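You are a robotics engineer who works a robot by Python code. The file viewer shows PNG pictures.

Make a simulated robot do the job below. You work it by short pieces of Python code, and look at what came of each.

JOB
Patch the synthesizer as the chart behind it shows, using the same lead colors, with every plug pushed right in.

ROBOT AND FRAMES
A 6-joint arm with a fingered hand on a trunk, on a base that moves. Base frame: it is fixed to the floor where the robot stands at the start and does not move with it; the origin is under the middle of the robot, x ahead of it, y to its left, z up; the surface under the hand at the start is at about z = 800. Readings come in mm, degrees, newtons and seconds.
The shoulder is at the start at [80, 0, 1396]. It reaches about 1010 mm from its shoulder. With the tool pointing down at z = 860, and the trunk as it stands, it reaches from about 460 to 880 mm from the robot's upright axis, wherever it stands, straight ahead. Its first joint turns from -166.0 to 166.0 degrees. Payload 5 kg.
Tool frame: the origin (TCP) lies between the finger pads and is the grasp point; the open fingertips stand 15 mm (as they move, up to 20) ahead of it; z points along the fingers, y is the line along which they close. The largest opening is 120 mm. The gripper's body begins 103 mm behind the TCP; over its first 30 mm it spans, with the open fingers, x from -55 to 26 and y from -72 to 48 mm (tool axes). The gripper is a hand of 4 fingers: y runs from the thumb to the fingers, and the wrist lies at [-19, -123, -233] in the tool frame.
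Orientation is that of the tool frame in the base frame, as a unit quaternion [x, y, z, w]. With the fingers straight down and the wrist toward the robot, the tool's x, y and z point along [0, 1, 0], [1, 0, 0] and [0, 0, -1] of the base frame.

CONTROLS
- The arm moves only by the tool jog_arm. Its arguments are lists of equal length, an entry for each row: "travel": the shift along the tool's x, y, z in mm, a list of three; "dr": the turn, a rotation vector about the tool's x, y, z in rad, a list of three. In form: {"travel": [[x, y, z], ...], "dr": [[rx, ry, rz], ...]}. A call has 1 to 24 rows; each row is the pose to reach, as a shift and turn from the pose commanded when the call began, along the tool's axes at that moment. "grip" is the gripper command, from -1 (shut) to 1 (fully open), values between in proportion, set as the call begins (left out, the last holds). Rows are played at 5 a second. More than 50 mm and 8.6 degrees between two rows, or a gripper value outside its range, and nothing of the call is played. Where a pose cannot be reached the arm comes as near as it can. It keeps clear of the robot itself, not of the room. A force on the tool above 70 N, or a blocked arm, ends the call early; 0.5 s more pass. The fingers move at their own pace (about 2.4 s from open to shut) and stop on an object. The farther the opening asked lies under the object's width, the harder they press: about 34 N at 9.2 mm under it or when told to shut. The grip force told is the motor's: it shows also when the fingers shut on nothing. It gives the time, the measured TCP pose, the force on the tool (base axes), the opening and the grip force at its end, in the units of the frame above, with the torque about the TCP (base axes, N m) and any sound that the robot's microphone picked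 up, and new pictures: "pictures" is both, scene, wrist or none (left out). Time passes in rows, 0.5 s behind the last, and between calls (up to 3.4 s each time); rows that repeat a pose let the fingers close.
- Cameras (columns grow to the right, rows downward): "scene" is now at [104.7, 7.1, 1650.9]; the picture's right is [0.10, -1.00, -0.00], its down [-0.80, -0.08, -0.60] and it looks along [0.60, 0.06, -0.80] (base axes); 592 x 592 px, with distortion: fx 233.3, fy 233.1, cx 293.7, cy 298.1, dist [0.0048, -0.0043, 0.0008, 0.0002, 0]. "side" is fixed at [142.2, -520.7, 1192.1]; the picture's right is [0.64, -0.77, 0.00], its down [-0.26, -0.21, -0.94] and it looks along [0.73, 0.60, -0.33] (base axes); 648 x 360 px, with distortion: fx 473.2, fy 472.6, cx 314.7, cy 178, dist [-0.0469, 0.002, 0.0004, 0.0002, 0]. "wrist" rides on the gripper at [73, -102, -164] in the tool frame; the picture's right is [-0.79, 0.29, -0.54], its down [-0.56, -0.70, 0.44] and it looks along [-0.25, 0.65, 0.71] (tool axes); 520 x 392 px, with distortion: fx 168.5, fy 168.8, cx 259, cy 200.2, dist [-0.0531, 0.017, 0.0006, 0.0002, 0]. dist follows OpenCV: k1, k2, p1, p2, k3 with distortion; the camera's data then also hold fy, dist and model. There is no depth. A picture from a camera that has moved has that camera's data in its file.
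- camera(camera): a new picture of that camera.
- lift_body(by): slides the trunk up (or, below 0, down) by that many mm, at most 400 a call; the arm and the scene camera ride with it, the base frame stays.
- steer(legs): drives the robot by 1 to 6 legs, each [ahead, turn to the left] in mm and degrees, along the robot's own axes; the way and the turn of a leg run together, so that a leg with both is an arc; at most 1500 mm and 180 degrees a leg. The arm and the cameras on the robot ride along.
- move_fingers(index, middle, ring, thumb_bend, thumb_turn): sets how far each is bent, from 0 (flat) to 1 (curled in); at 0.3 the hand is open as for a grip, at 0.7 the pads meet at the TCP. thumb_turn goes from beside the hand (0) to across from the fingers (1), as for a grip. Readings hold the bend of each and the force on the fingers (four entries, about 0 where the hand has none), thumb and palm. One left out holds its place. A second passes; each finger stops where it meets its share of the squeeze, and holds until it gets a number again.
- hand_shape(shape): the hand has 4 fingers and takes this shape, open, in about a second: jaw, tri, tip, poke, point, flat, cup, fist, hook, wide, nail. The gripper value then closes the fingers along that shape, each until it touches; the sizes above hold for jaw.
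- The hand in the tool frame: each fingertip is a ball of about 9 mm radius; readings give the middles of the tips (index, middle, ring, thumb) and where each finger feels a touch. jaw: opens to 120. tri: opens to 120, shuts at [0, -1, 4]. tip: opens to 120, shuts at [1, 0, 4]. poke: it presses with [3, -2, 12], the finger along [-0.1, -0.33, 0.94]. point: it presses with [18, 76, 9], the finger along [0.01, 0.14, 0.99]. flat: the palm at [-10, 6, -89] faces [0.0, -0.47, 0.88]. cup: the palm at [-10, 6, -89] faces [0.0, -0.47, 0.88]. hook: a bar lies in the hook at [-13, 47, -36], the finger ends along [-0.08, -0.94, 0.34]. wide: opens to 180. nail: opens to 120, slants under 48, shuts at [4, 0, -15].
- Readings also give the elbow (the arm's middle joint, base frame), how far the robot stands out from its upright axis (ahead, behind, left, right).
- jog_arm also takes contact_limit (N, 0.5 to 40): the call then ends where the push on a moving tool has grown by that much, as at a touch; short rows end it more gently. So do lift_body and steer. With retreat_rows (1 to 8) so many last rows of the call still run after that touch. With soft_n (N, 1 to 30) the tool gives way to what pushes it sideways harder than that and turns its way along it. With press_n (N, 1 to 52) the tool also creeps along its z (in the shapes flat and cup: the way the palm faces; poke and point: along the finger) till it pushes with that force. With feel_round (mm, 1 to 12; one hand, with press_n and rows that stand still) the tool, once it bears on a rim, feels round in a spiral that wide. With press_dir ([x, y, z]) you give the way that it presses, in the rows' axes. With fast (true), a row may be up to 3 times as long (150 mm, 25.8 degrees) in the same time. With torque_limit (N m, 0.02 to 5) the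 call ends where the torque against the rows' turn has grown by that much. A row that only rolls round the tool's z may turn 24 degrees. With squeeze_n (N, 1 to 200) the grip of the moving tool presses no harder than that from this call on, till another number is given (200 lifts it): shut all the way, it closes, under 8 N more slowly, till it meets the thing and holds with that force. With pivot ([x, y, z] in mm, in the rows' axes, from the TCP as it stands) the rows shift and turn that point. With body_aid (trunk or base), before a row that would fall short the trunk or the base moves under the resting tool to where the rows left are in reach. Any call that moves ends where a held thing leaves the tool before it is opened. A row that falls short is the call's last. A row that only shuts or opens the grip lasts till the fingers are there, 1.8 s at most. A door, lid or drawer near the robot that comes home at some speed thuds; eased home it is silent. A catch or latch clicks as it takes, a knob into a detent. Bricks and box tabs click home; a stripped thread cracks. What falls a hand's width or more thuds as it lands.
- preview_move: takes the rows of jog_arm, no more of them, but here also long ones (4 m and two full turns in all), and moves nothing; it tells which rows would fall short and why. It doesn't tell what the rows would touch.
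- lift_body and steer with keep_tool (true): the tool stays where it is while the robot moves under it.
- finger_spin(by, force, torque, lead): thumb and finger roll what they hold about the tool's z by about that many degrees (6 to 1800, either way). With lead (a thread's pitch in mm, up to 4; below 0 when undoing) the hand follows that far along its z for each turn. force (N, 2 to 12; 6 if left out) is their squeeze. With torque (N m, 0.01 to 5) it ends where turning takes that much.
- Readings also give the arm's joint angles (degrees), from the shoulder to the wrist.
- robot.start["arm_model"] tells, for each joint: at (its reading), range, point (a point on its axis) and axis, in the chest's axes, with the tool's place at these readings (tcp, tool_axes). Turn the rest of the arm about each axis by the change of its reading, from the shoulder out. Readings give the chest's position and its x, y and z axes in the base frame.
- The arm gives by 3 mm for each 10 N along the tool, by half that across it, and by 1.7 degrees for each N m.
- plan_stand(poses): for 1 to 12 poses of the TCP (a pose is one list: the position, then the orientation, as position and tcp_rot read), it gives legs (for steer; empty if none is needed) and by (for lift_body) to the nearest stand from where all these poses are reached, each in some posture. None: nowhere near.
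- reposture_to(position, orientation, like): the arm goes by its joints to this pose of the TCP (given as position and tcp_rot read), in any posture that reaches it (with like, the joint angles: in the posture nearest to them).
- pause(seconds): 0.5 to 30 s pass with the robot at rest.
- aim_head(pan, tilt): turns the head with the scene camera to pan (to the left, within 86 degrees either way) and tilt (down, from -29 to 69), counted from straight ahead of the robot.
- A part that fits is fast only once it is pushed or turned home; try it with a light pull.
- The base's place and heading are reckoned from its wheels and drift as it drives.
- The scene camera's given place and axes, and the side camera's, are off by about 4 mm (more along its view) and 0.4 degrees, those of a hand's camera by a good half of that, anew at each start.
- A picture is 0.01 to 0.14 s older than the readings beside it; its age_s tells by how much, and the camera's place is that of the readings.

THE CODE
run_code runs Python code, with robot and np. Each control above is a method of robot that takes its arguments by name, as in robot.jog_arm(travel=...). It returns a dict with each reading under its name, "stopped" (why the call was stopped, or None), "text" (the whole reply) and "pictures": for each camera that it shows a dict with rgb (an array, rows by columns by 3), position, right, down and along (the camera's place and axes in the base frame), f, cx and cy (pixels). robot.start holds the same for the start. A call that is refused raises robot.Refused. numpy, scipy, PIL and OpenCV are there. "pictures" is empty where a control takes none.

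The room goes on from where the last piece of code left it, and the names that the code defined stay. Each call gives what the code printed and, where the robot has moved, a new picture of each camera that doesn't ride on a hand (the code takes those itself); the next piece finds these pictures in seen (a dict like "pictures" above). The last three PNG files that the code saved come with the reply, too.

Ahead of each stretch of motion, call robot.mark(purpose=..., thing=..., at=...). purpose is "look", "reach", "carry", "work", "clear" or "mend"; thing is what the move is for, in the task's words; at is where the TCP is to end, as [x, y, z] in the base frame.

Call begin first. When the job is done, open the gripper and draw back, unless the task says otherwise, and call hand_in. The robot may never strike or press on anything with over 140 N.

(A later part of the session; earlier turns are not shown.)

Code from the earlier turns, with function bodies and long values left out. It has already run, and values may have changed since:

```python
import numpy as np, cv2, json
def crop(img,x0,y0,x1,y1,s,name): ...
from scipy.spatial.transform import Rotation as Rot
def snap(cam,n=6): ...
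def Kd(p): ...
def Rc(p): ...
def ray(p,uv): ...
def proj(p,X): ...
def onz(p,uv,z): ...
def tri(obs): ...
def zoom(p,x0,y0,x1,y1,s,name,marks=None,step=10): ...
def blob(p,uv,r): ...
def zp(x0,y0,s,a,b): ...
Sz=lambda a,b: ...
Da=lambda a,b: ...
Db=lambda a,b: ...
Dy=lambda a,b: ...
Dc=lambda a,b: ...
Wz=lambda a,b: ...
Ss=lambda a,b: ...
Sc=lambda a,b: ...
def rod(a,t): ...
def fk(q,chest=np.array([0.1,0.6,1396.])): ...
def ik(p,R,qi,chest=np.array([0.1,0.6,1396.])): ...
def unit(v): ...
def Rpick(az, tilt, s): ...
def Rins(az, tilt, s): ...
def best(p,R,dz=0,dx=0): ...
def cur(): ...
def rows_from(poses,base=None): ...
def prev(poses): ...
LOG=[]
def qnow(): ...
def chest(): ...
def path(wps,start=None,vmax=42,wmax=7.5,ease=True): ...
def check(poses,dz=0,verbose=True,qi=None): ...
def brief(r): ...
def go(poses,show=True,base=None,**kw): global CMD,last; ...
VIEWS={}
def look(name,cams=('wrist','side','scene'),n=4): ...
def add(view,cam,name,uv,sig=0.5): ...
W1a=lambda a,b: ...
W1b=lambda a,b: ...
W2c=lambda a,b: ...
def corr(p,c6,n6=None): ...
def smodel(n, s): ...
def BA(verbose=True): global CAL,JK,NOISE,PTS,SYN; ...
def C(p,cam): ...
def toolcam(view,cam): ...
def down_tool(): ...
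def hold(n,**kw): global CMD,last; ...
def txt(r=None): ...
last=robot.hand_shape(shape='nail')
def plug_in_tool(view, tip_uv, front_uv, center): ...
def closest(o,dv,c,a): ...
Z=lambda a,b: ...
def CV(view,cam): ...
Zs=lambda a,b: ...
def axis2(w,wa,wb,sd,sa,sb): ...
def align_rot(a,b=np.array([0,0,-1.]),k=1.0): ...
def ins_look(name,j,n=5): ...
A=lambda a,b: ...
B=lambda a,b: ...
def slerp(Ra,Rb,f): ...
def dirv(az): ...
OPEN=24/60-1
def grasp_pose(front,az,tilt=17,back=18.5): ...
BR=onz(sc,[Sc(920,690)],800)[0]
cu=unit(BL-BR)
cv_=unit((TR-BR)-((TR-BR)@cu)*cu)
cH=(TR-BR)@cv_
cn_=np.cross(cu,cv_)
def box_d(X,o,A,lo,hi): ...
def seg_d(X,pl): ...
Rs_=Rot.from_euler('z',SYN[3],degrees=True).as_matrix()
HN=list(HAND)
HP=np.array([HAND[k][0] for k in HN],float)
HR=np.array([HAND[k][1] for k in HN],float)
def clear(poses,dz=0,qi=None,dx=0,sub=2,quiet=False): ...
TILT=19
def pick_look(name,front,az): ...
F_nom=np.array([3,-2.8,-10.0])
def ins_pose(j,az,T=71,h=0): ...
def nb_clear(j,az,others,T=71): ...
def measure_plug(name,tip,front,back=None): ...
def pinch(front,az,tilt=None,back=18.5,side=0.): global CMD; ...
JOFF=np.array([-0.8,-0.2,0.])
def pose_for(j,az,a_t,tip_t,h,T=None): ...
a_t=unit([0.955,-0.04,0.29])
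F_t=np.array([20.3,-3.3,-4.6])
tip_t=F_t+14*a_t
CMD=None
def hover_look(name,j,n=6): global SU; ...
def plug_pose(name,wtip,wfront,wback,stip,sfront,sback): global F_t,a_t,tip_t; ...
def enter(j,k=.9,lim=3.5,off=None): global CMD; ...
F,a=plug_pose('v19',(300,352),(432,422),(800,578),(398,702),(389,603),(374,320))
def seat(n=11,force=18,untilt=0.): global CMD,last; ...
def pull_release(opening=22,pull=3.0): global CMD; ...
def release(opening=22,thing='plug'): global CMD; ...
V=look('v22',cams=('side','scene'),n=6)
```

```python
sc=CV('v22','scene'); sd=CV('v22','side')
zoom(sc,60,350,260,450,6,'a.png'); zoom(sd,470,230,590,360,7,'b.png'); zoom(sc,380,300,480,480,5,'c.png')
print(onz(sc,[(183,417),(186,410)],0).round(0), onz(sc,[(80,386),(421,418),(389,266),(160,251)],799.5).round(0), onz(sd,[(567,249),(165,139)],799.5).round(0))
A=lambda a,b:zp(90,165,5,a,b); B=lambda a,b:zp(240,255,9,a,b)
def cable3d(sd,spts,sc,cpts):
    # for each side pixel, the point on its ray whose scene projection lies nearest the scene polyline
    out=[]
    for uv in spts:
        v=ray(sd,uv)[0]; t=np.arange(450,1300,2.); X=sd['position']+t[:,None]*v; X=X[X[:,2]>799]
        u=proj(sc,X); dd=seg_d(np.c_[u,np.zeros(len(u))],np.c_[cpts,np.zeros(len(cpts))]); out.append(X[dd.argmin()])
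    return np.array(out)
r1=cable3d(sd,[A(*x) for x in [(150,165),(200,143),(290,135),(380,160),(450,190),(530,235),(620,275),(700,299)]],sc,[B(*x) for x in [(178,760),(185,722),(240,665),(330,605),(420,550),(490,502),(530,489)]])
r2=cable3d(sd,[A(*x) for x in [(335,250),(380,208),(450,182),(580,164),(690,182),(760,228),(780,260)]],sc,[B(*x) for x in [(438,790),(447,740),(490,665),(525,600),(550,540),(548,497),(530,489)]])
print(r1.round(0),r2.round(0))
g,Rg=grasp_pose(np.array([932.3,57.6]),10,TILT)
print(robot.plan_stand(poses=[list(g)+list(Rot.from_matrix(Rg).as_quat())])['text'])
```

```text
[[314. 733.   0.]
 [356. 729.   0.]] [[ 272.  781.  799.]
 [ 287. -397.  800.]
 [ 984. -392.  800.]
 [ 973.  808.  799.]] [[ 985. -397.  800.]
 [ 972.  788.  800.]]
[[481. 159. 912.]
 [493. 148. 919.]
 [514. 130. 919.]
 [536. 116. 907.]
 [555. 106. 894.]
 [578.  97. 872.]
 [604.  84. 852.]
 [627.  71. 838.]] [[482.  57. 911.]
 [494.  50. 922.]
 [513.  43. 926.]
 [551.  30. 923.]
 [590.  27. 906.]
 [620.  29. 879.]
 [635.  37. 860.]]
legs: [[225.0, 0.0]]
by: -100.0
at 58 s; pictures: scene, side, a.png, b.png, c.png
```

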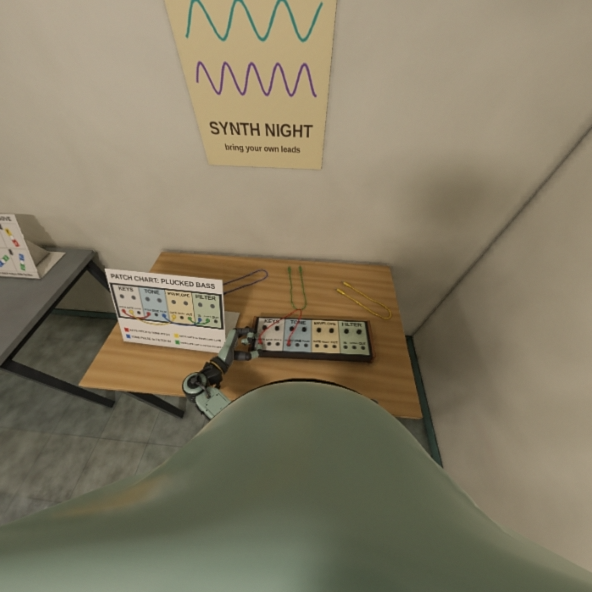

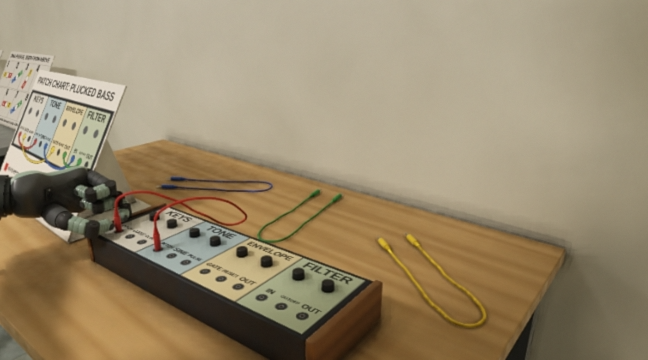

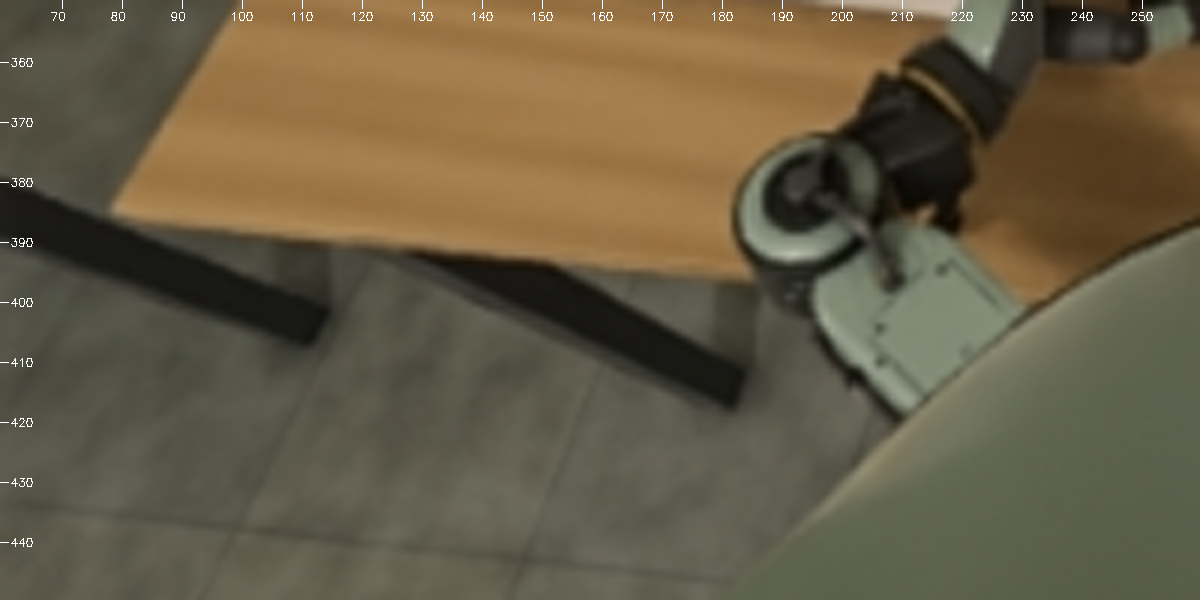

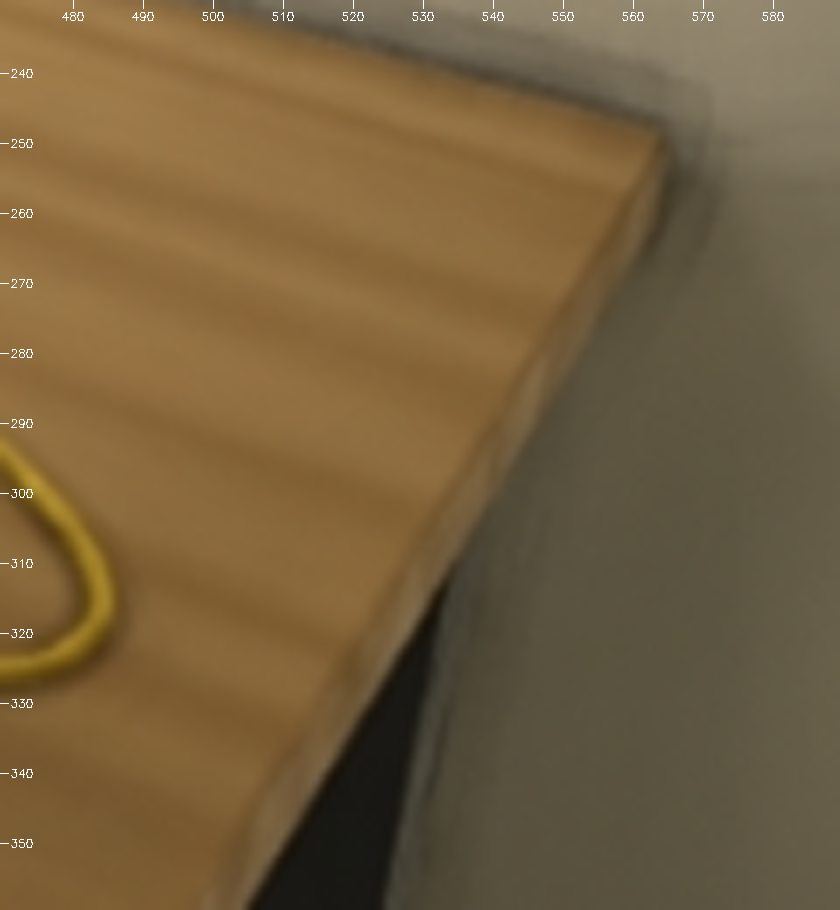

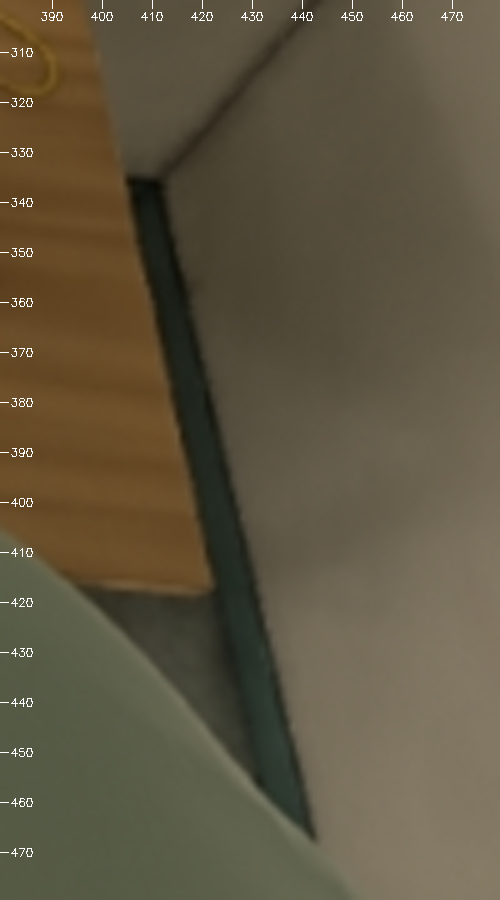

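```python
CABLES={'red':np.vstack([JK[0],JK[0]+[0,0,45],r1,r2[::-1],JK[3]+[0,0,45],JK[3]])}
import inspect
src_ok=True
def clear(poses,dz=0,qi=None,dx=0,sub=2,quiet=False):
    q=qnow() if qi is None else np.array(qi,float); ch=chest()+[dx,0,dz]; res={}; emax=0; qs=[]
    full=[]
    for i,(p,R) in enumerate(poses):
        if i: full+= [((1-f)*poses[i-1][0]+f*p,slerp(poses[i-1][1],R,f),i) for f in np.arange(1,sub)/sub]
        full.append((p,R,i))
    for p,R,i in full:
        q,e=ik(p,R,q,ch); emax=max(emax,e); qs.append(q); jp=fk(q,ch)[2]
        X=np.vstack([p+HP@R.T,[jp[2]]+[jp[3]+(jp[4]-jp[3])*f for f in (-.2,0,.25,.5,.75)]+[jp[1]+(jp[2]-jp[1])*f for f in (.5,.7,.85)]]); rr=np.r_[HR,65,60,55,50,47,45,65,65,65]; nn=HN+['elbow','fa0','fa1','fa2','fa3','fa4','ua1','ua2','ua3']
        D={'chart':box_d(X,BR,np.c_[cu,cv_,cn_],np.array([-3,0,-4]),np.array([430,cH,4])),
           'strut':box_d(X,np.zeros(3),np.eye(3),np.array([500,325,800]),np.array([600,700,960])),
           'synth':box_d(X,SYN[:3],Rs_,np.array([-33,-230,-54]),np.array([118,230,0.5])),
           'knobs':np.min([np.linalg.norm(X-smodel('K%d'%k,SYN)-[0,0,-2],axis=1)-11 for k in range(8)],0),
           'table':box_d(X,np.zeros(3),np.eye(3),np.array([280,-397,770]),np.array([985,800,799.5])),'wall':990-X[:,0]}
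        for k,pl in CABLES.items(): D[k]=seg_d(X,pl)-4
        for k,dv in D.items():
            dv=dv-rr; m=dv.argmin()
            if k not in res or dv[m]<res[k][0]: res[k]=(round(float(dv[m]),1),nn[m],i)
    qs=np.array(qs)
    if not quiet: print('ik err',round(emax,1),'q min',qs.min(0).round(0),'q max',qs.max(0).round(0),'end',qs[-1].round(0)); print(res)
    return res,emax,qs
for az in (10,16,22):
    g,Rg=grasp_pose(np.array([932.3,57.6]),az,TILT)
    for dz in (-150,-180,-210,-240,-270):
        res,e,qs=clear([(g,Rg)],dz,qi=[-12,60,30,-38,-80,98],quiet=True); print(az,dz,round(e,1),qs[-1].round(0),res['red'],res['wall'],res['chart'])
for j in (10,9,8):
    for a in (-90,-96):
        p,R=ins_pose(j,a,T=76)
        for dz in (0,-60,-100):
            res,e,qs=clear([(p,R)],dz,quiet=True); print(j+1,a,dz,qs[-1].round(0),res['synth'],res['knobs'],res['red'],prev([(p+[20,0,40-dz],R),(p+[0,0,-dz],R)]).split('\n')[0][:90])
```

```text
10 -150 17.8 [-12.  66.  12. -41. -63. 112.] (83.6, 'fa0', 0) (56.7, 'cam', 0) (134.1, 'fa2', 0)
10 -180 11.6 [-12.  68.  12. -41. -66. 110.] (73.5, 'fa0', 0) (56.7, 'cam', 0) (132.4, 'fa2', 0)
10 -210 6.4 [-12.  71.  12. -40. -69. 109.] (64.2, 'fa0', 0) (56.7, 'cam', 0) (131.6, 'fa2', 0)
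10 -240 2.0 [-12.  73.  12. -40. -72. 107.] (53.5, 'fa0', 0) (56.7, 'cam', 0) (131.6, 'fa2', 0)
10 -270 0.0 [-12.  71.  21. -39. -78. 102.] (20.7, 'fa0', 0) (56.7, 'cam', 0) (132.1, 'fa1', 0)
16 -150 9.9 [-11.  66.  12. -41. -61. 106.] (81.5, 'fa0', 0) (55.7, 'iPIP', 0) (141.0, 'fa2', 0)
16 -180 3.6 [-11.  68.  12. -40. -64. 105.] (71.6, 'fa0', 0) (55.7, 'iPIP', 0) (139.4, 'fa2', 0)
16 -210 0.0 [-11.  66.  21. -38. -70.  99.] (38.8, 'fa0', 0) (55.7, 'iPIP', 0) (141.1, 'fa2', 0)
16 -240 0.0 [-11.  65.  30. -37. -76.  95.] (10.7, 'fa0', 0) (55.7, 'iPIP', 0) (142.4, 'fa1', 0)
16 -270 0.0 [-11.  65.  35. -36. -80.  92.] (-5.7, 'fa0', 0) (55.7, 'iPIP', 0) (143.1, 'fa1', 0)
22 -150 2.6 [-10.  66.  12. -39. -58. 100.] (79.8, 'fa0', 0) (50.3, 'iPIP', 0) (149.1, 'fa2', 0)
22 -180 0.0 [-10.  62.  26. -36. -66.  93.] (35.3, 'fa0', 0) (50.3, 'iPIP', 0) (151.1, 'fa2', 0)
22 -210 0.0 [-10.  61.  34. -35. -71.  89.] (6.6, 'fa0', 0) (50.3, 'iPIP', 0) (153.1, 'fa1', 0)
22 -240 0.0 [-10.  61.  39. -34. -75.  87.] (-12.5, 'fa0', 0) (50.3, 'iPIP', 0) (153.3, 'fa1', 0)
22 -270 0.0 [-10.  61.  42. -33. -79.  84.] (-23.5, 'fa0', 0) (50.3, 'iPIP', 0) (153.9, 'fa1', 0)
11 -90 0 [ -6. -12. 101. -77. -59.   3.] (8.5, 'iDIP', 0) (1.7, 'iPIP', 0) (56.8, 'w2', 0) every row is in reach
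11 -90 -60 [ -6. -12. 111. -72. -62.  -8.] (8.5, 'iDIP', 0) (1.7, 'iPIP', 0) (56.8, 'w2', 0) every row is in reach
11 -90 -100 [ -6. -11. 118. -69. -64. -16.] (8.5, 'iDIP', 0) (1.7, 'iPIP', 0) (56.8, 'w2', 0) every row is in reach
11 -96 0 [ -8.  -8.  98. -78. -67.   4.] (8.5, 'iDIP', 0) (-1.0, 'iPIP', 0) (36.1, 'wrist', 0) every row is in reach
11 -96 -60 [ -8.  -9. 108. -74. -69.  -6.] (8.5, 'iDIP', 0) (-1.0, 'iPIP', 0) (36.1, 'wrist', 0) every row is in reach
11 -96 -100 [ -8.  -8. 114. -72. -71. -13.] (8.5, 'iDIP', 0) (-1.0, 'iPIP', 0) (36.1, 'wrist', 0) every row is in reach
10 -90 0 [-13. -11. 101. -78. -65.   4.] (8.5, 'iDIP', 0) (6.7, 'iprox', 0) (37.8, 'palm2', 0) every row is in reach
10 -90 -60 [-13. -12. 111. -74. -68.  -7.] (8.5, 'iDIP', 0) (6.7, 'iprox', 0) (37.8, 'palm2', 0) every row is in reach
10 -90 -100 [-13. -11. 117. -71. -70. -14.] (8.5, 'iDIP', 0) (6.7, 'iprox', 0) (37.8, 'palm2', 0) every row is in reach
10 -96 0 [-14.  -8.  97. -78. -72.   5.] (8.5, 'iDIP', 0) (2.3, 'iprox', 0) (24.7, 'flange', 0) every row is in reach
10 -96 -60 [-14.  -8. 108. -75. -74.  -5.] (8.5, 'iDIP', 0) (2.3, 'iprox', 0) (24.7, 'flange', 0) every row is in reach
10 -96 -100 [-14.  -7. 114. -74. -76. -12.] (8.5, 'iDIP', 0) (2.3, 'iprox', 0) (24.7, 'flange', 0) every row is in reach
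9 -90 0 [-20. -10.  99. -78. -73.   6.] (8.5, 'iDIP', 0) (5.8, 'iprox', 0) (3.2, 'palm2', 0) every row is in reach
9 -90 -60 [-20. -10. 110. -76. -75.  -5.] (8.5, 'iDIP', 0) (5.8, 'iprox', 0) (3.2, 'palm2', 0) every row is in reach
9 -90 -100 [-20. -10. 116. -74. -77. -11.] (8.5, 'iDIP', 0) (5.8, 'iprox', 0) (3.2, 'palm2', 0) every row is in reach
9 -96 0 [-21.  -6.  96. -79. -79.   7.] (8.5, 'iDIP', 0) (2.7, 'iprox', 0) (-5.6, 'palm2', 0) every row is in reach
9 -96 -60 [-21.  -7. 106. -77. -81.  -3.] (8.5, 'iDIP', 0) (2.7, 'iprox', 0) (-5.6, 'palm2', 0) every row is in reach
9 -96 -100 [-21.  -6. 112. -76. -83. -10.] (8.5, 'iDIP', 0) (2.7, 'iprox', 0) (-5.6, 'palm2', 0) every row is in reach
at 58 s; pictures: scene, side
```

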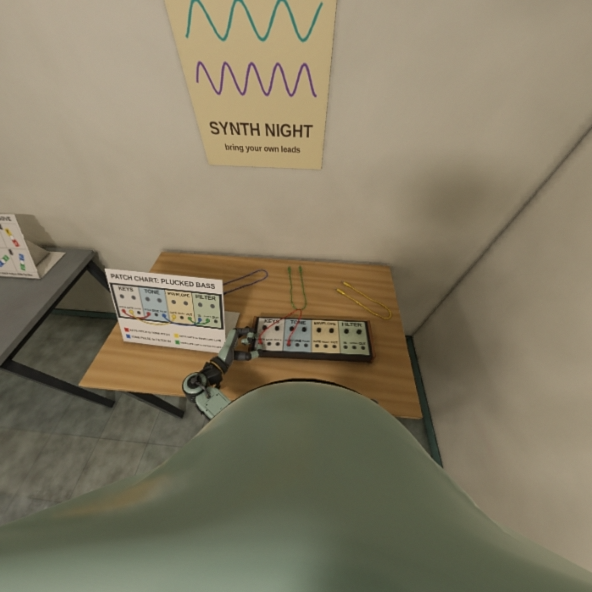

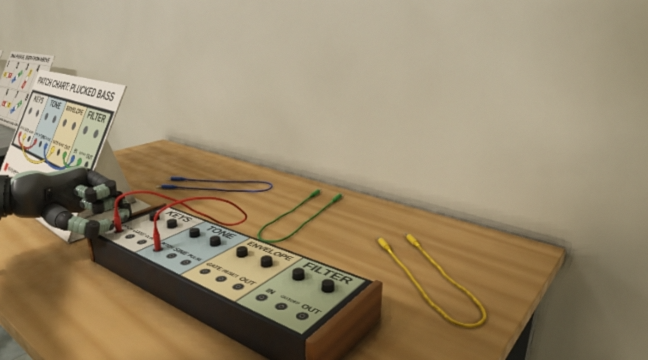

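```python
TILT=22
gf=np.array([932.3,57.6]); g,Rg=grasp_pose(gf,17,TILT)
g=g+(gf-18.5*dirv(10)[:2]-(gf-18.5*dirv(17)[:2])).tolist().__add__([0])
for h in (24,12,0):
    res,e,qs=clear([(g+[0,0,h],Rg)],-175,qi=[-12,60,30,-38,-80,98],quiet=True); print(h,round(e,1),qs[-1].round(0),res['red'],res['wall'])
p0,R0=cur(); bk=-unit(R0[:,2]*[1,1,0])
pp=path([(p0+bk*20+[0,0,9],R0),(np.array([468,168,945.]),slerp(R0,Rg,.08)),(np.array([545,85,985.]),slerp(R0,Rg,.42)),(np.array([720,45,1000.]),slerp(R0,Rg,.8)),(g+[0,0,24+175],Rg)],vmax=42,wmax=8)
clear(pp); print(len(pp),prev(pp[:24]))
```

```text
24 0.0 [-11.  61.  31. -37. -70.  98.] (37.9, 'fa0', 0) (56.7, 'iPIP', 0)
12 0.0 [-11.  61.  28. -38. -68. 100.] (38.9, 'fa0', 0) (56.7, 'iPIP', 0)
0 0.0 [-11.  62.  23. -39. -66. 102.] (42.7, 'fa0', 0) (56.7, 'iPIP', 0)
ik err 0.0 q min [-60.  -0.  31. -80. -96.   9.] q max [-11.  61. 111. -37. -70.  98.] end [-11.  61.  31. -37. -70.  98.]
{'chart': (18.5, 'iMCP', 0), 'strut': (49.0, 'iMCP', 0), 'synth': (15.6, 'ttip', 0), 'knobs': (52.0, 'itip', 0), 'table': (23.2, 'camb', 0), 'wall': (56.7, 'iPIP', 19), 'red': (15.0, 'itip', 1)}
20 every row is in reach
fingertips at the last pose, as now bent (base frame): [[921.0, 35.0, 1005.0], [883.0, 47.0, 1046.0], [859.0, 45.0, 1046.0], [906.0, 76.0, 1007.0]]
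at 58 s; pictures: scene, side
```

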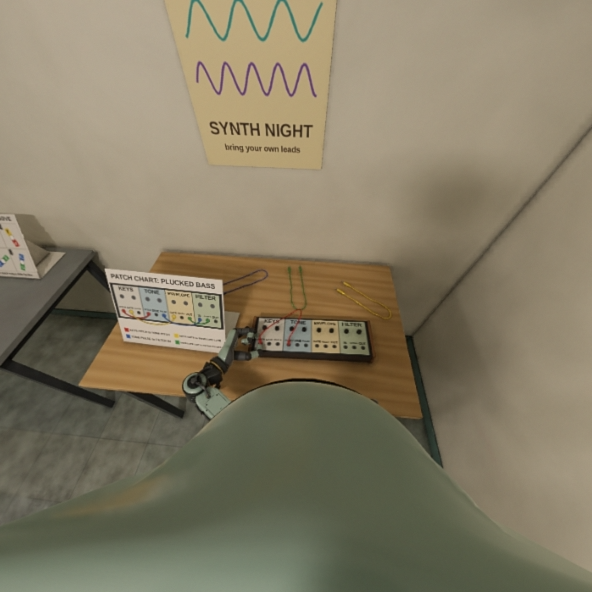

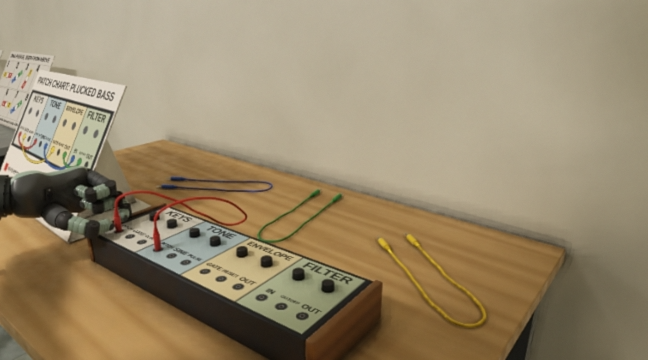

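```python
DZ=-185
pp=path([(p0+bk*14+[0,0,12],R0),(np.array([466,168,945.]),slerp(R0,Rg,.08)),(np.array([545,85,985.]),slerp(R0,Rg,.42)),(np.array([720,45,1005.]),slerp(R0,Rg,.8)),(g+[0,0,26-DZ],Rg)],vmax=42,wmax=8)
clear(pp)
robot.mark(purpose='reach',thing='green lead plug',at=g.round().tolist())
CMD=None; go(pp,show=False,grip=OPEN); CMD=None; txt()
V=look('v23a',cams=('wrist',))
last=robot.lift_body(by=DZ); txt(); print(last['chest position'])
pick_look('v23',gf,10)
zoom(VIEWS['v23']['side'],60,100,380,280,4,'b.png',step=20)
```

```text
ik err 0.0 q min [-60.  -1.  34. -80. -96.   8.] q max [-11.  60. 111. -37. -72.  97.] end [-11.  60.  34. -37. -72.  97.]
{'chart': (22.7, 'iMCP', 0), 'strut': (51.7, 'iMCP', 0), 'synth': (21.6, 'ttip', 0), 'knobs': (50.9, 'itip', 0), 'table': (29.4, 'camb', 0), 'wall': (56.7, 'iPIP', 19), 'red': (12.1, 'itip', 1)}
clock: 62.8
position: [915.6, 54.3, 1003.5]
tcp_rot: [0.971, 0.145, 0.187, -0.029]
force: [0.3, -0.5, 0.9]
wrist_torque: [0.0, 0.01, -0.02]
opening: 25.1
gripper_force: 0.0
bend: [0.72, 0.93, 0.95, 0.48, 1.0]
finger forces: [0.1, 0.0, 0.0, 0.0, 0.0, 0.0]
fingertips: [[3.9, 22.2, -14.8], [-11.4, -3.9, -56.1], [-33.0, -7.8, -64.6], [3.7, -21.8, -15.7]]
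joint angles: [-11.4, 60.1, 0.0, 34.0, -36.6, -72.6, 96.2]
clock: 65.5
position: [916.1, 54.9, 818.5]
tcp_rot: [0.971, 0.145, 0.188, -0.028]
force: [-0.5, -0.4, -1.8]
wrist_torque: [0.0, 0.0, 0.02]
opening: 25.1
gripper_force: 0.0
bend: [0.72, 0.93, 0.95, 0.48, 1.0]
finger forces: [0.0, 0.1, 0.1, 0.0, 0.1, 0.0]
fingertips: [[3.9, 22.2, -14.8], [-11.4, -3.9, -56.1], [-33.0, -7.8, -64.6], [3.7, -21.8, -15.7]]
joint angles: [-11.4, 60.1, 0.0, 33.9, -36.7, -72.4, 96.5]
[-0.4, 0.1, 1210.8]
at 65 s; pictures: scene, side, a.png, b.png
```

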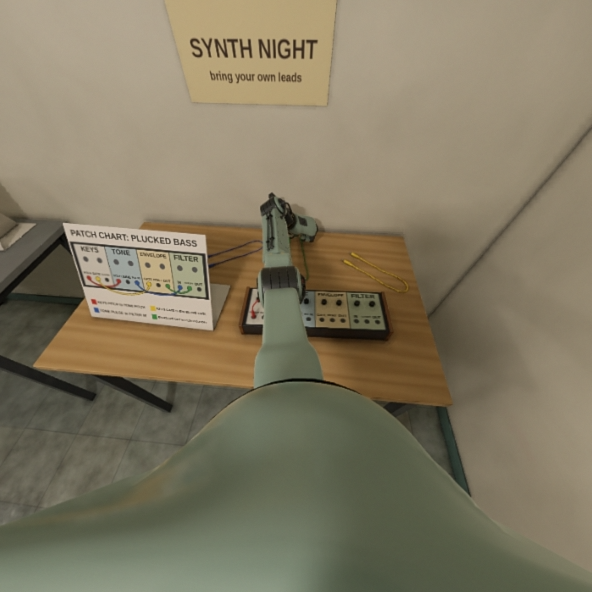

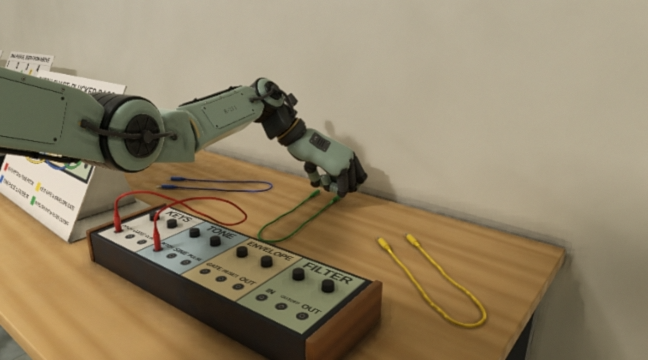

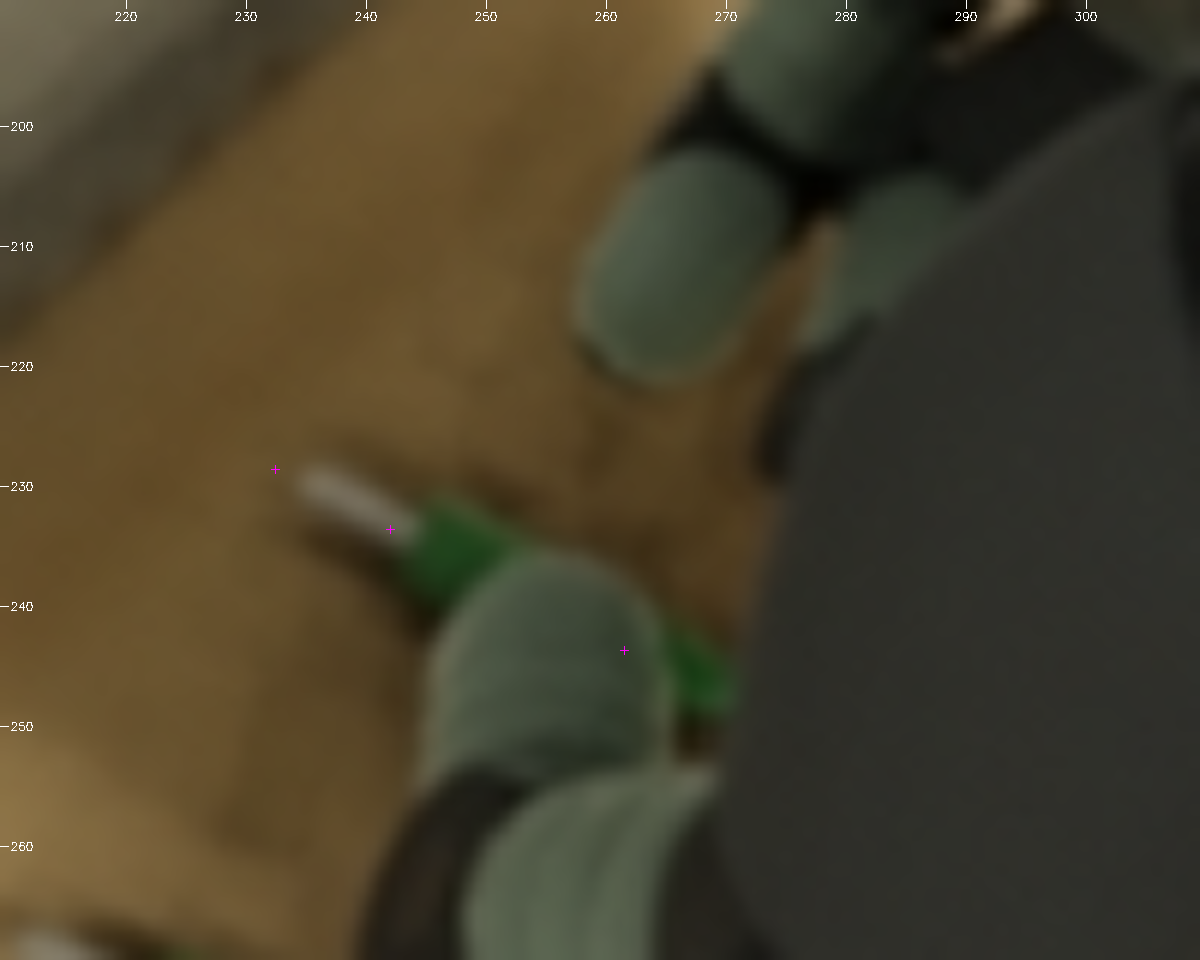

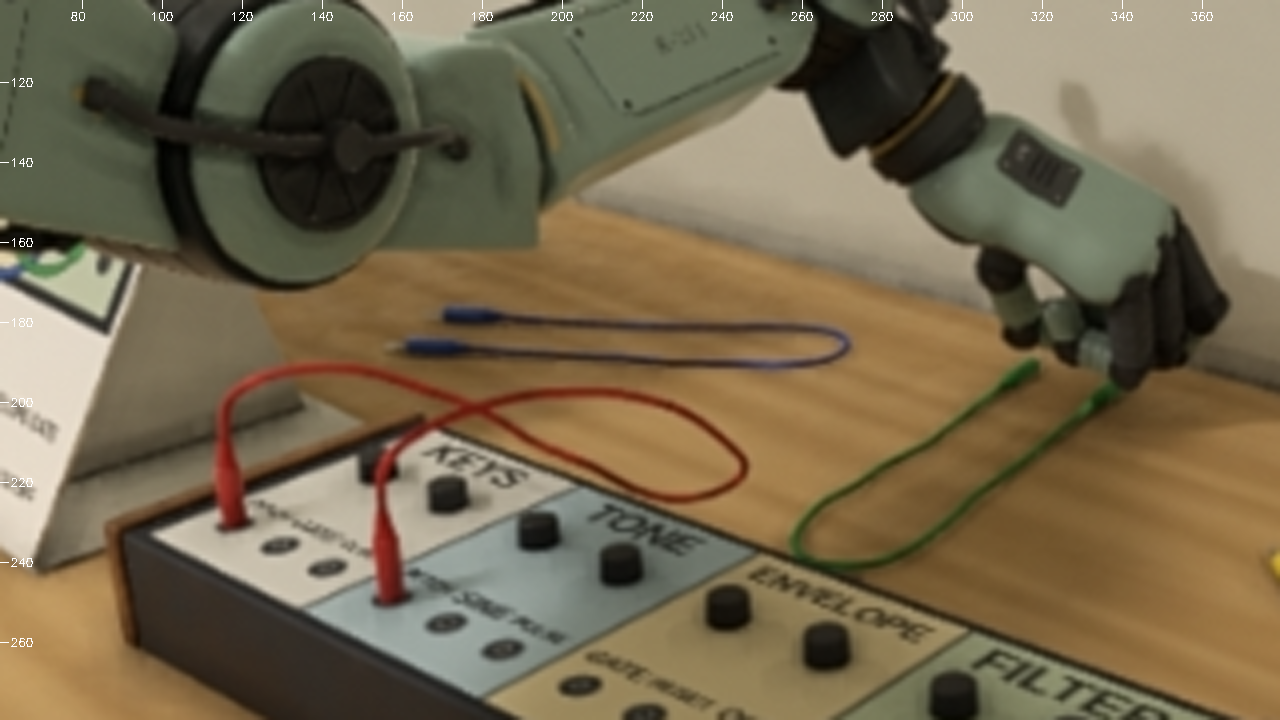

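```python
f,az=measure_plug('v23',(305,478),(418,535),(722,693))
azh=az+4
fh=f-18.5*dirv(az)+18.5*dirv(azh)
pinch(fh,azh,side=2.0)
V=look('v24',cams=('wrist',)); zoom(V['wrist'],190,190,310,290,9,'a.png')
```

```text
[[943.   58.7 804.7]
 [929.5  56.2 804.7]
 [893.9  50.1 804.7]] az 10.0
down [913.8, 51.5, 794.8] [-0.4, 1.0, 2.1] [0.0, 0.0, 0.1, 0.1, 3.0, 0.1] [None, None, None, [-2.9, -19.9, -7.3]]
clock: 68.7
position: [913.8, 49.8, 793.9]
tcp_rot: [0.974, 0.122, 0.188, -0.023]
force: [-0.7, 0.4, 1.9]
mean force: [-0.31, 0.92, 2.85]
wrist_torque: [0.0, 0.0, 0.0]
opening: 4.7
gripper_force: 5.1
bend: [0.75, 0.94, 0.96, 0.48, 1.0]
finger forces: [3.0, 0.0, 0.1, 0.1, 4.5, 0.1]
fingertips: [[6.1, 8.5, -15.8], [-12.5, -3.7, -58.5], [-32.7, -7.4, -68.4], [3.2, -15.1, -17.8]]
touch: [[5.0, 0.8, -11.8], -, -, [0.7, -10.0, -11.8]]
joint angles: [-11.6, 62.5, 0.0, 24.7, -39.0, -68.8, 103.3]
at 69 s; pictures: scene, side, a.png
```

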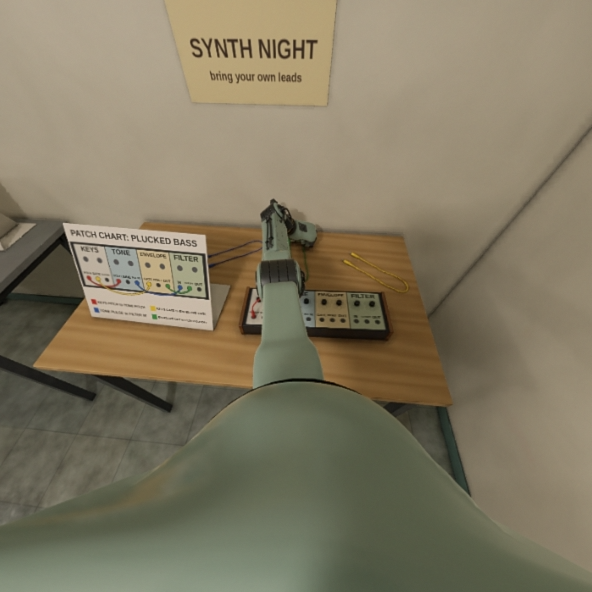

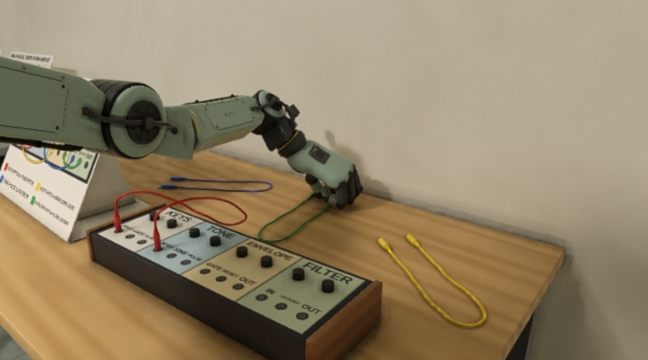

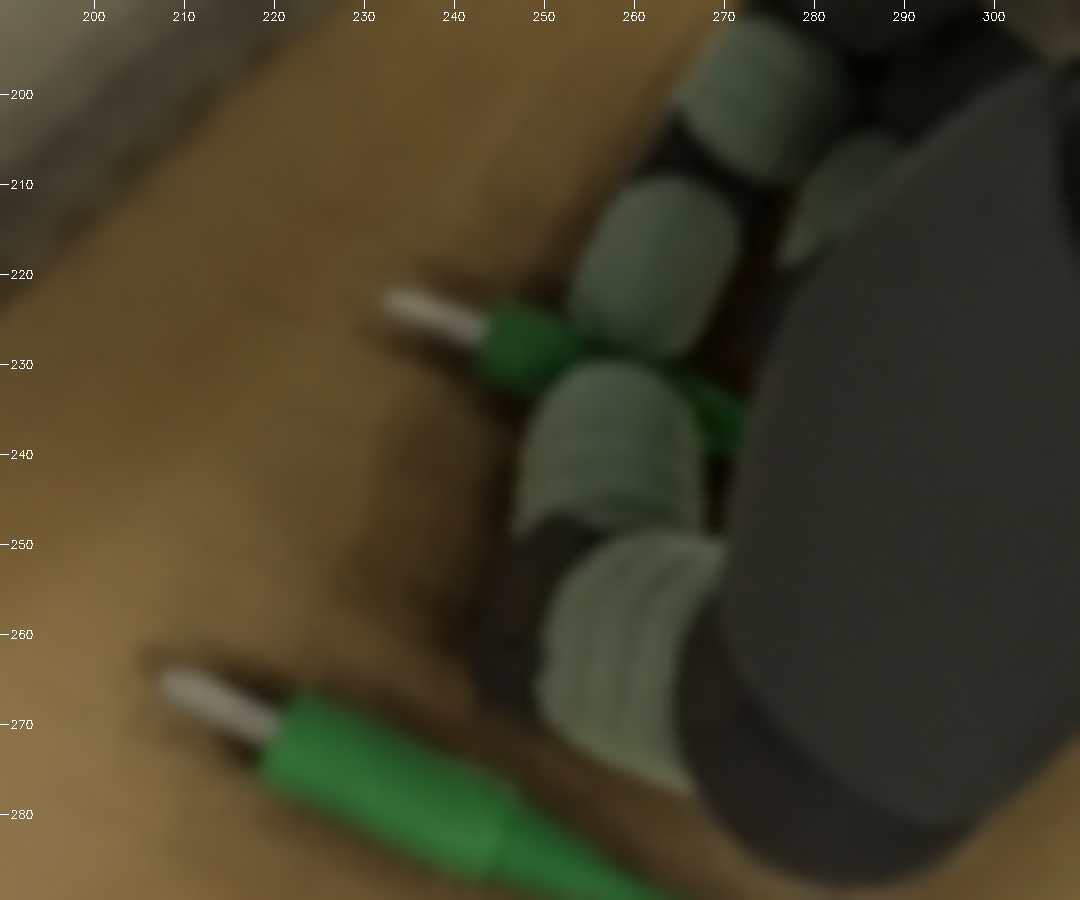

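```python
a_t=unit([0.955,-0.02,0.29]); F_t=np.array([20.0,-3.3,-4.0]); tip_t=F_t+14*a_t
target,Ri=pose_for(10,-87,a_t,tip_t,14)
robot.mark(purpose='carry',thing='green plug to FILTER CUTOFF',at=target.round().tolist())
last=robot.lift_body(by=95); txt()
p0,R0=cur()
pp=path([(np.array([850,-20,925.]),slerp(R0,Ri,.12)),(np.array([720,-125,950.]),slerp(R0,Ri,.42)),(np.array([570,-185,955.]),slerp(R0,Ri,.78)),(target+[4,0,28],Ri),(target,Ri)],vmax=38,wmax=7.8)
clear(pp); print(len(pp),prev(pp))
```

```text
clock: 70.4
position: [914.7, 52.2, 886.7]
tcp_rot: [0.974, 0.122, 0.188, -0.023]
force: [0.1, 0.3, -0.3]
wrist_torque: [-0.04, 0.0, 0.02]
opening: 1.2
gripper_force: 5.6
bend: [0.75, 1.0, 1.0, 0.48, 1.0]
finger forces: [4.6, 0.1, 0.0, 0.1, 4.5, 0.0]
fingertips: [[5.7, 8.8, -13.9], [-12.2, -3.9, -68.1], [-33.1, -4.3, -76.4], [2.5, -14.7, -17.0]]
touch: [[4.2, 1.9, -11.0], -, -, [1.9, -7.0, -12.8]]
joint angles: [-11.6, 62.4, 0.0, 24.7, -39.0, -68.7, 103.3]
ik err 0.0 q min [-11. -13.  35. -62. -90. -24.] q max [ -3.  58. 127. -38. -62.  97.] end [ -5. -13. 123. -62. -62. -21.]
{'chart': (144.1, 'fa2', 0), 'strut': (210.0, 'fa2', 0), 'synth': (36.6, 'itip', 17), 'knobs': (29.6, 'iPIP', 17), 'table': (54.4, 'camb', 17), 'wall': (69.2, 'iPIP', 0), 'red': (26.5, 'camb', 13)}
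18 every row is in reach
fingertips at the last pose, as now bent (base frame): [[502.0, -175.0, 899.0], [488.0, -129.0, 930.0], [485.0, -127.0, 953.0], [480.0, -173.0, 901.0]]
at 70 s; pictures: scene, side
```

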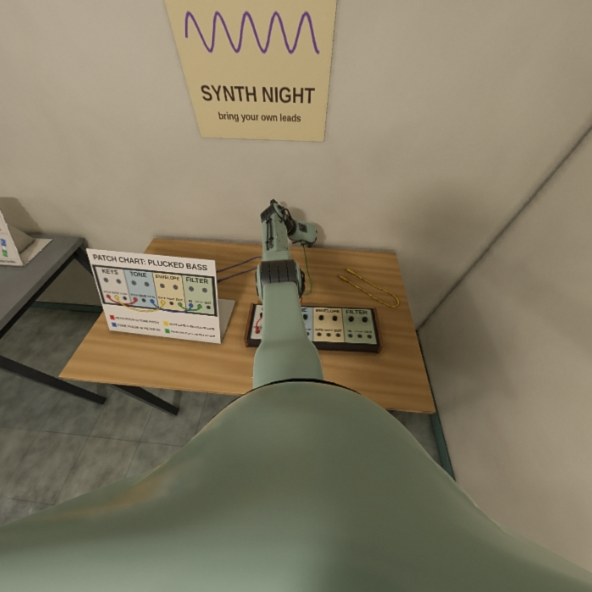

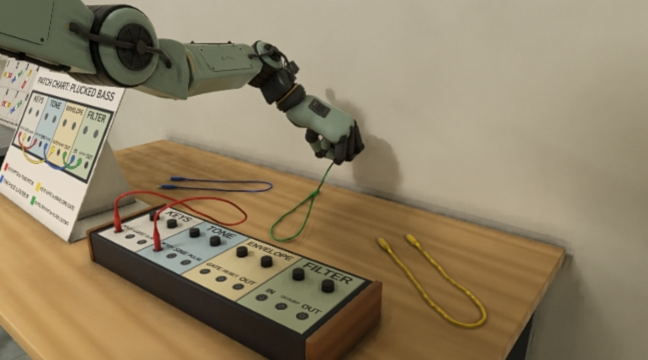

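```python
print(prev(pp+[(target-[0,0,30],Ri)]).split('\n')[0])
CMD=None; go(pp,show=False); txt(); CMD=None
hover_look('v25',10)
```

```text
every row is in reach
clock: 74.6
position: [493.8, -188.8, 899.4]
tcp_rot: [0.561, 0.576, -0.403, 0.438]
force: [-0.1, 0.5, -0.2]
wrist_torque: [0.0, -0.01, 0.01]
opening: 1.0
gripper_force: 5.6
bend: [0.75, 1.0, 1.0, 0.48, 1.0]
finger forces: [6.3, 0.0, 0.1, 0.0, 6.0, 0.0]
fingertips: [[5.1, 7.9, -14.7], [-11.5, -3.3, -68.9], [-33.1, -5.2, -77.4], [2.5, -14.7, -17.0]]
touch: [[4.7, 1.9, -10.3], -, -, [3.4, -7.3, -10.5]]
joint angles: [-4.3, -12.8, 0.0, 123.1, -62.4, -61.7, -20.0]
at 75 s; pictures: scene, side, a.png, b.png
```

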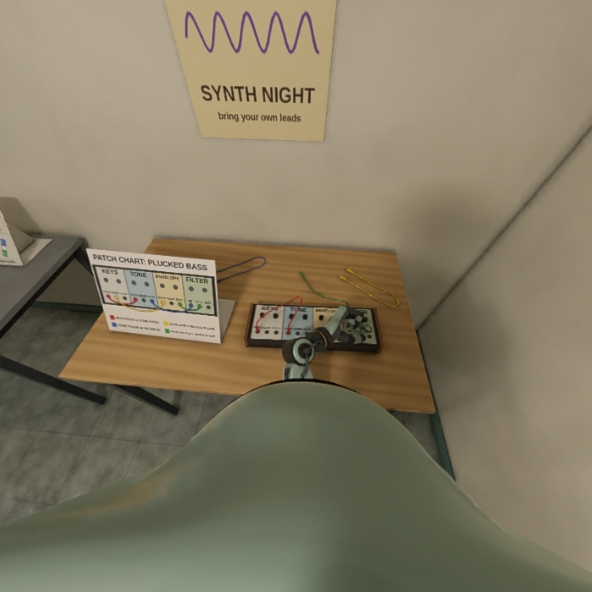

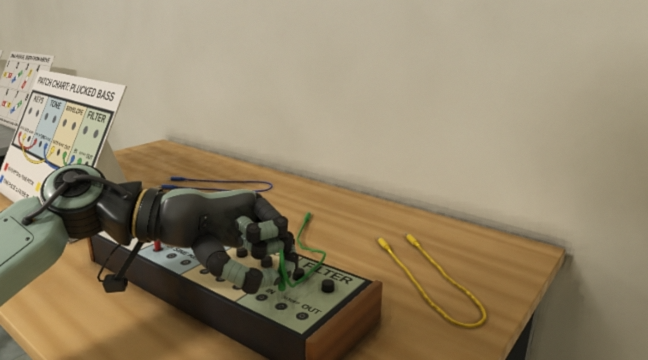

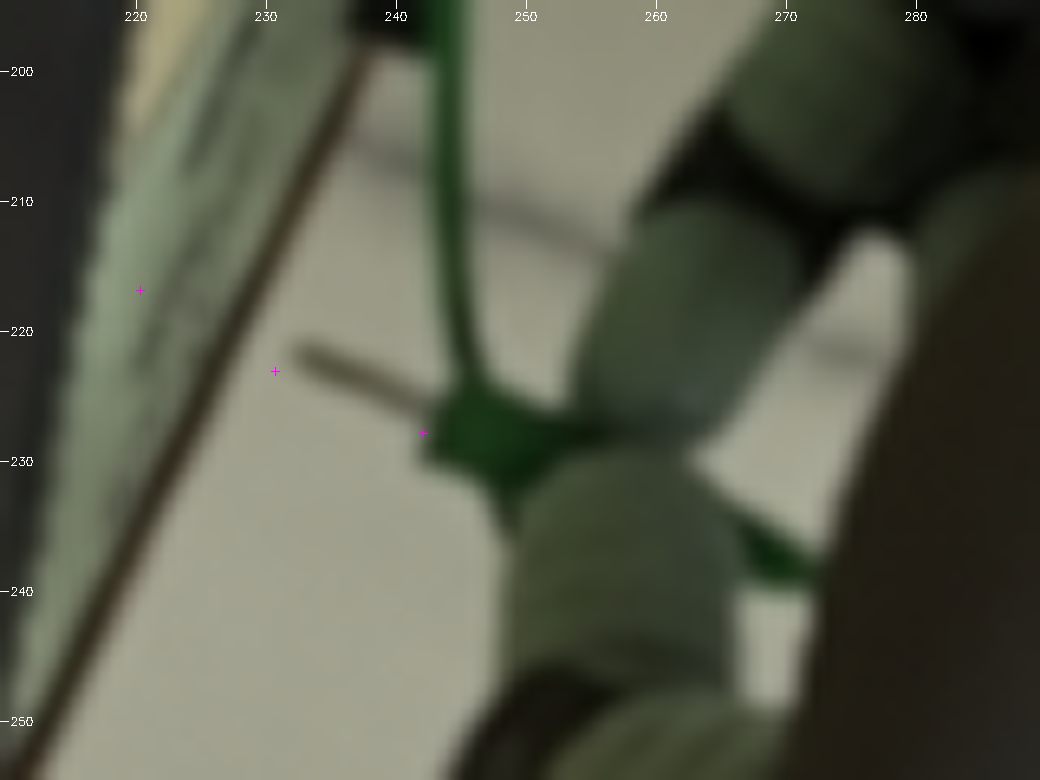

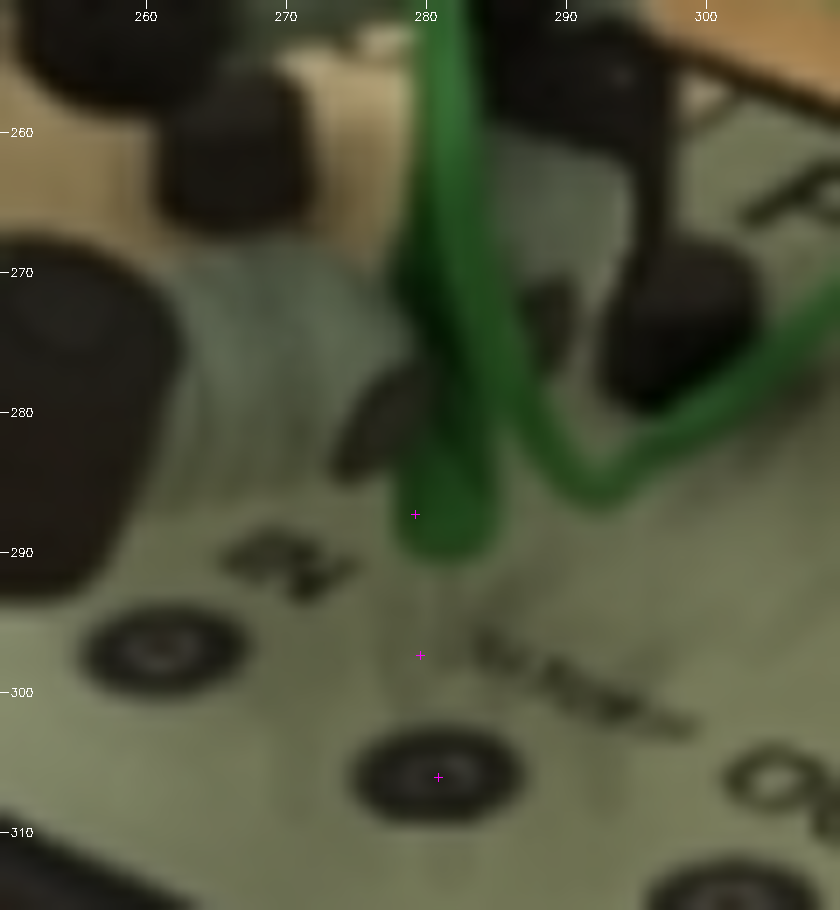

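```python
w=CV('v25','wrist'); sd=CV('v25','side')
K=[smodel('K%d'%k,SYN) for k in range(8)]
zoom(w,170,40,330,270,5,'a.png',marks=proj(w,np.vstack([K,JK])),step=20)
zoom(sd,220,195,370,335,7,'b.png')
zoom(VIEWS['v25']['side'],0,0,10,10,1,None)
S=snap('scene',5); zoom(S,240,250,410,360,7,'c.png')
```

```text
at 75 s; pictures: a.png, b.png, c.png
```

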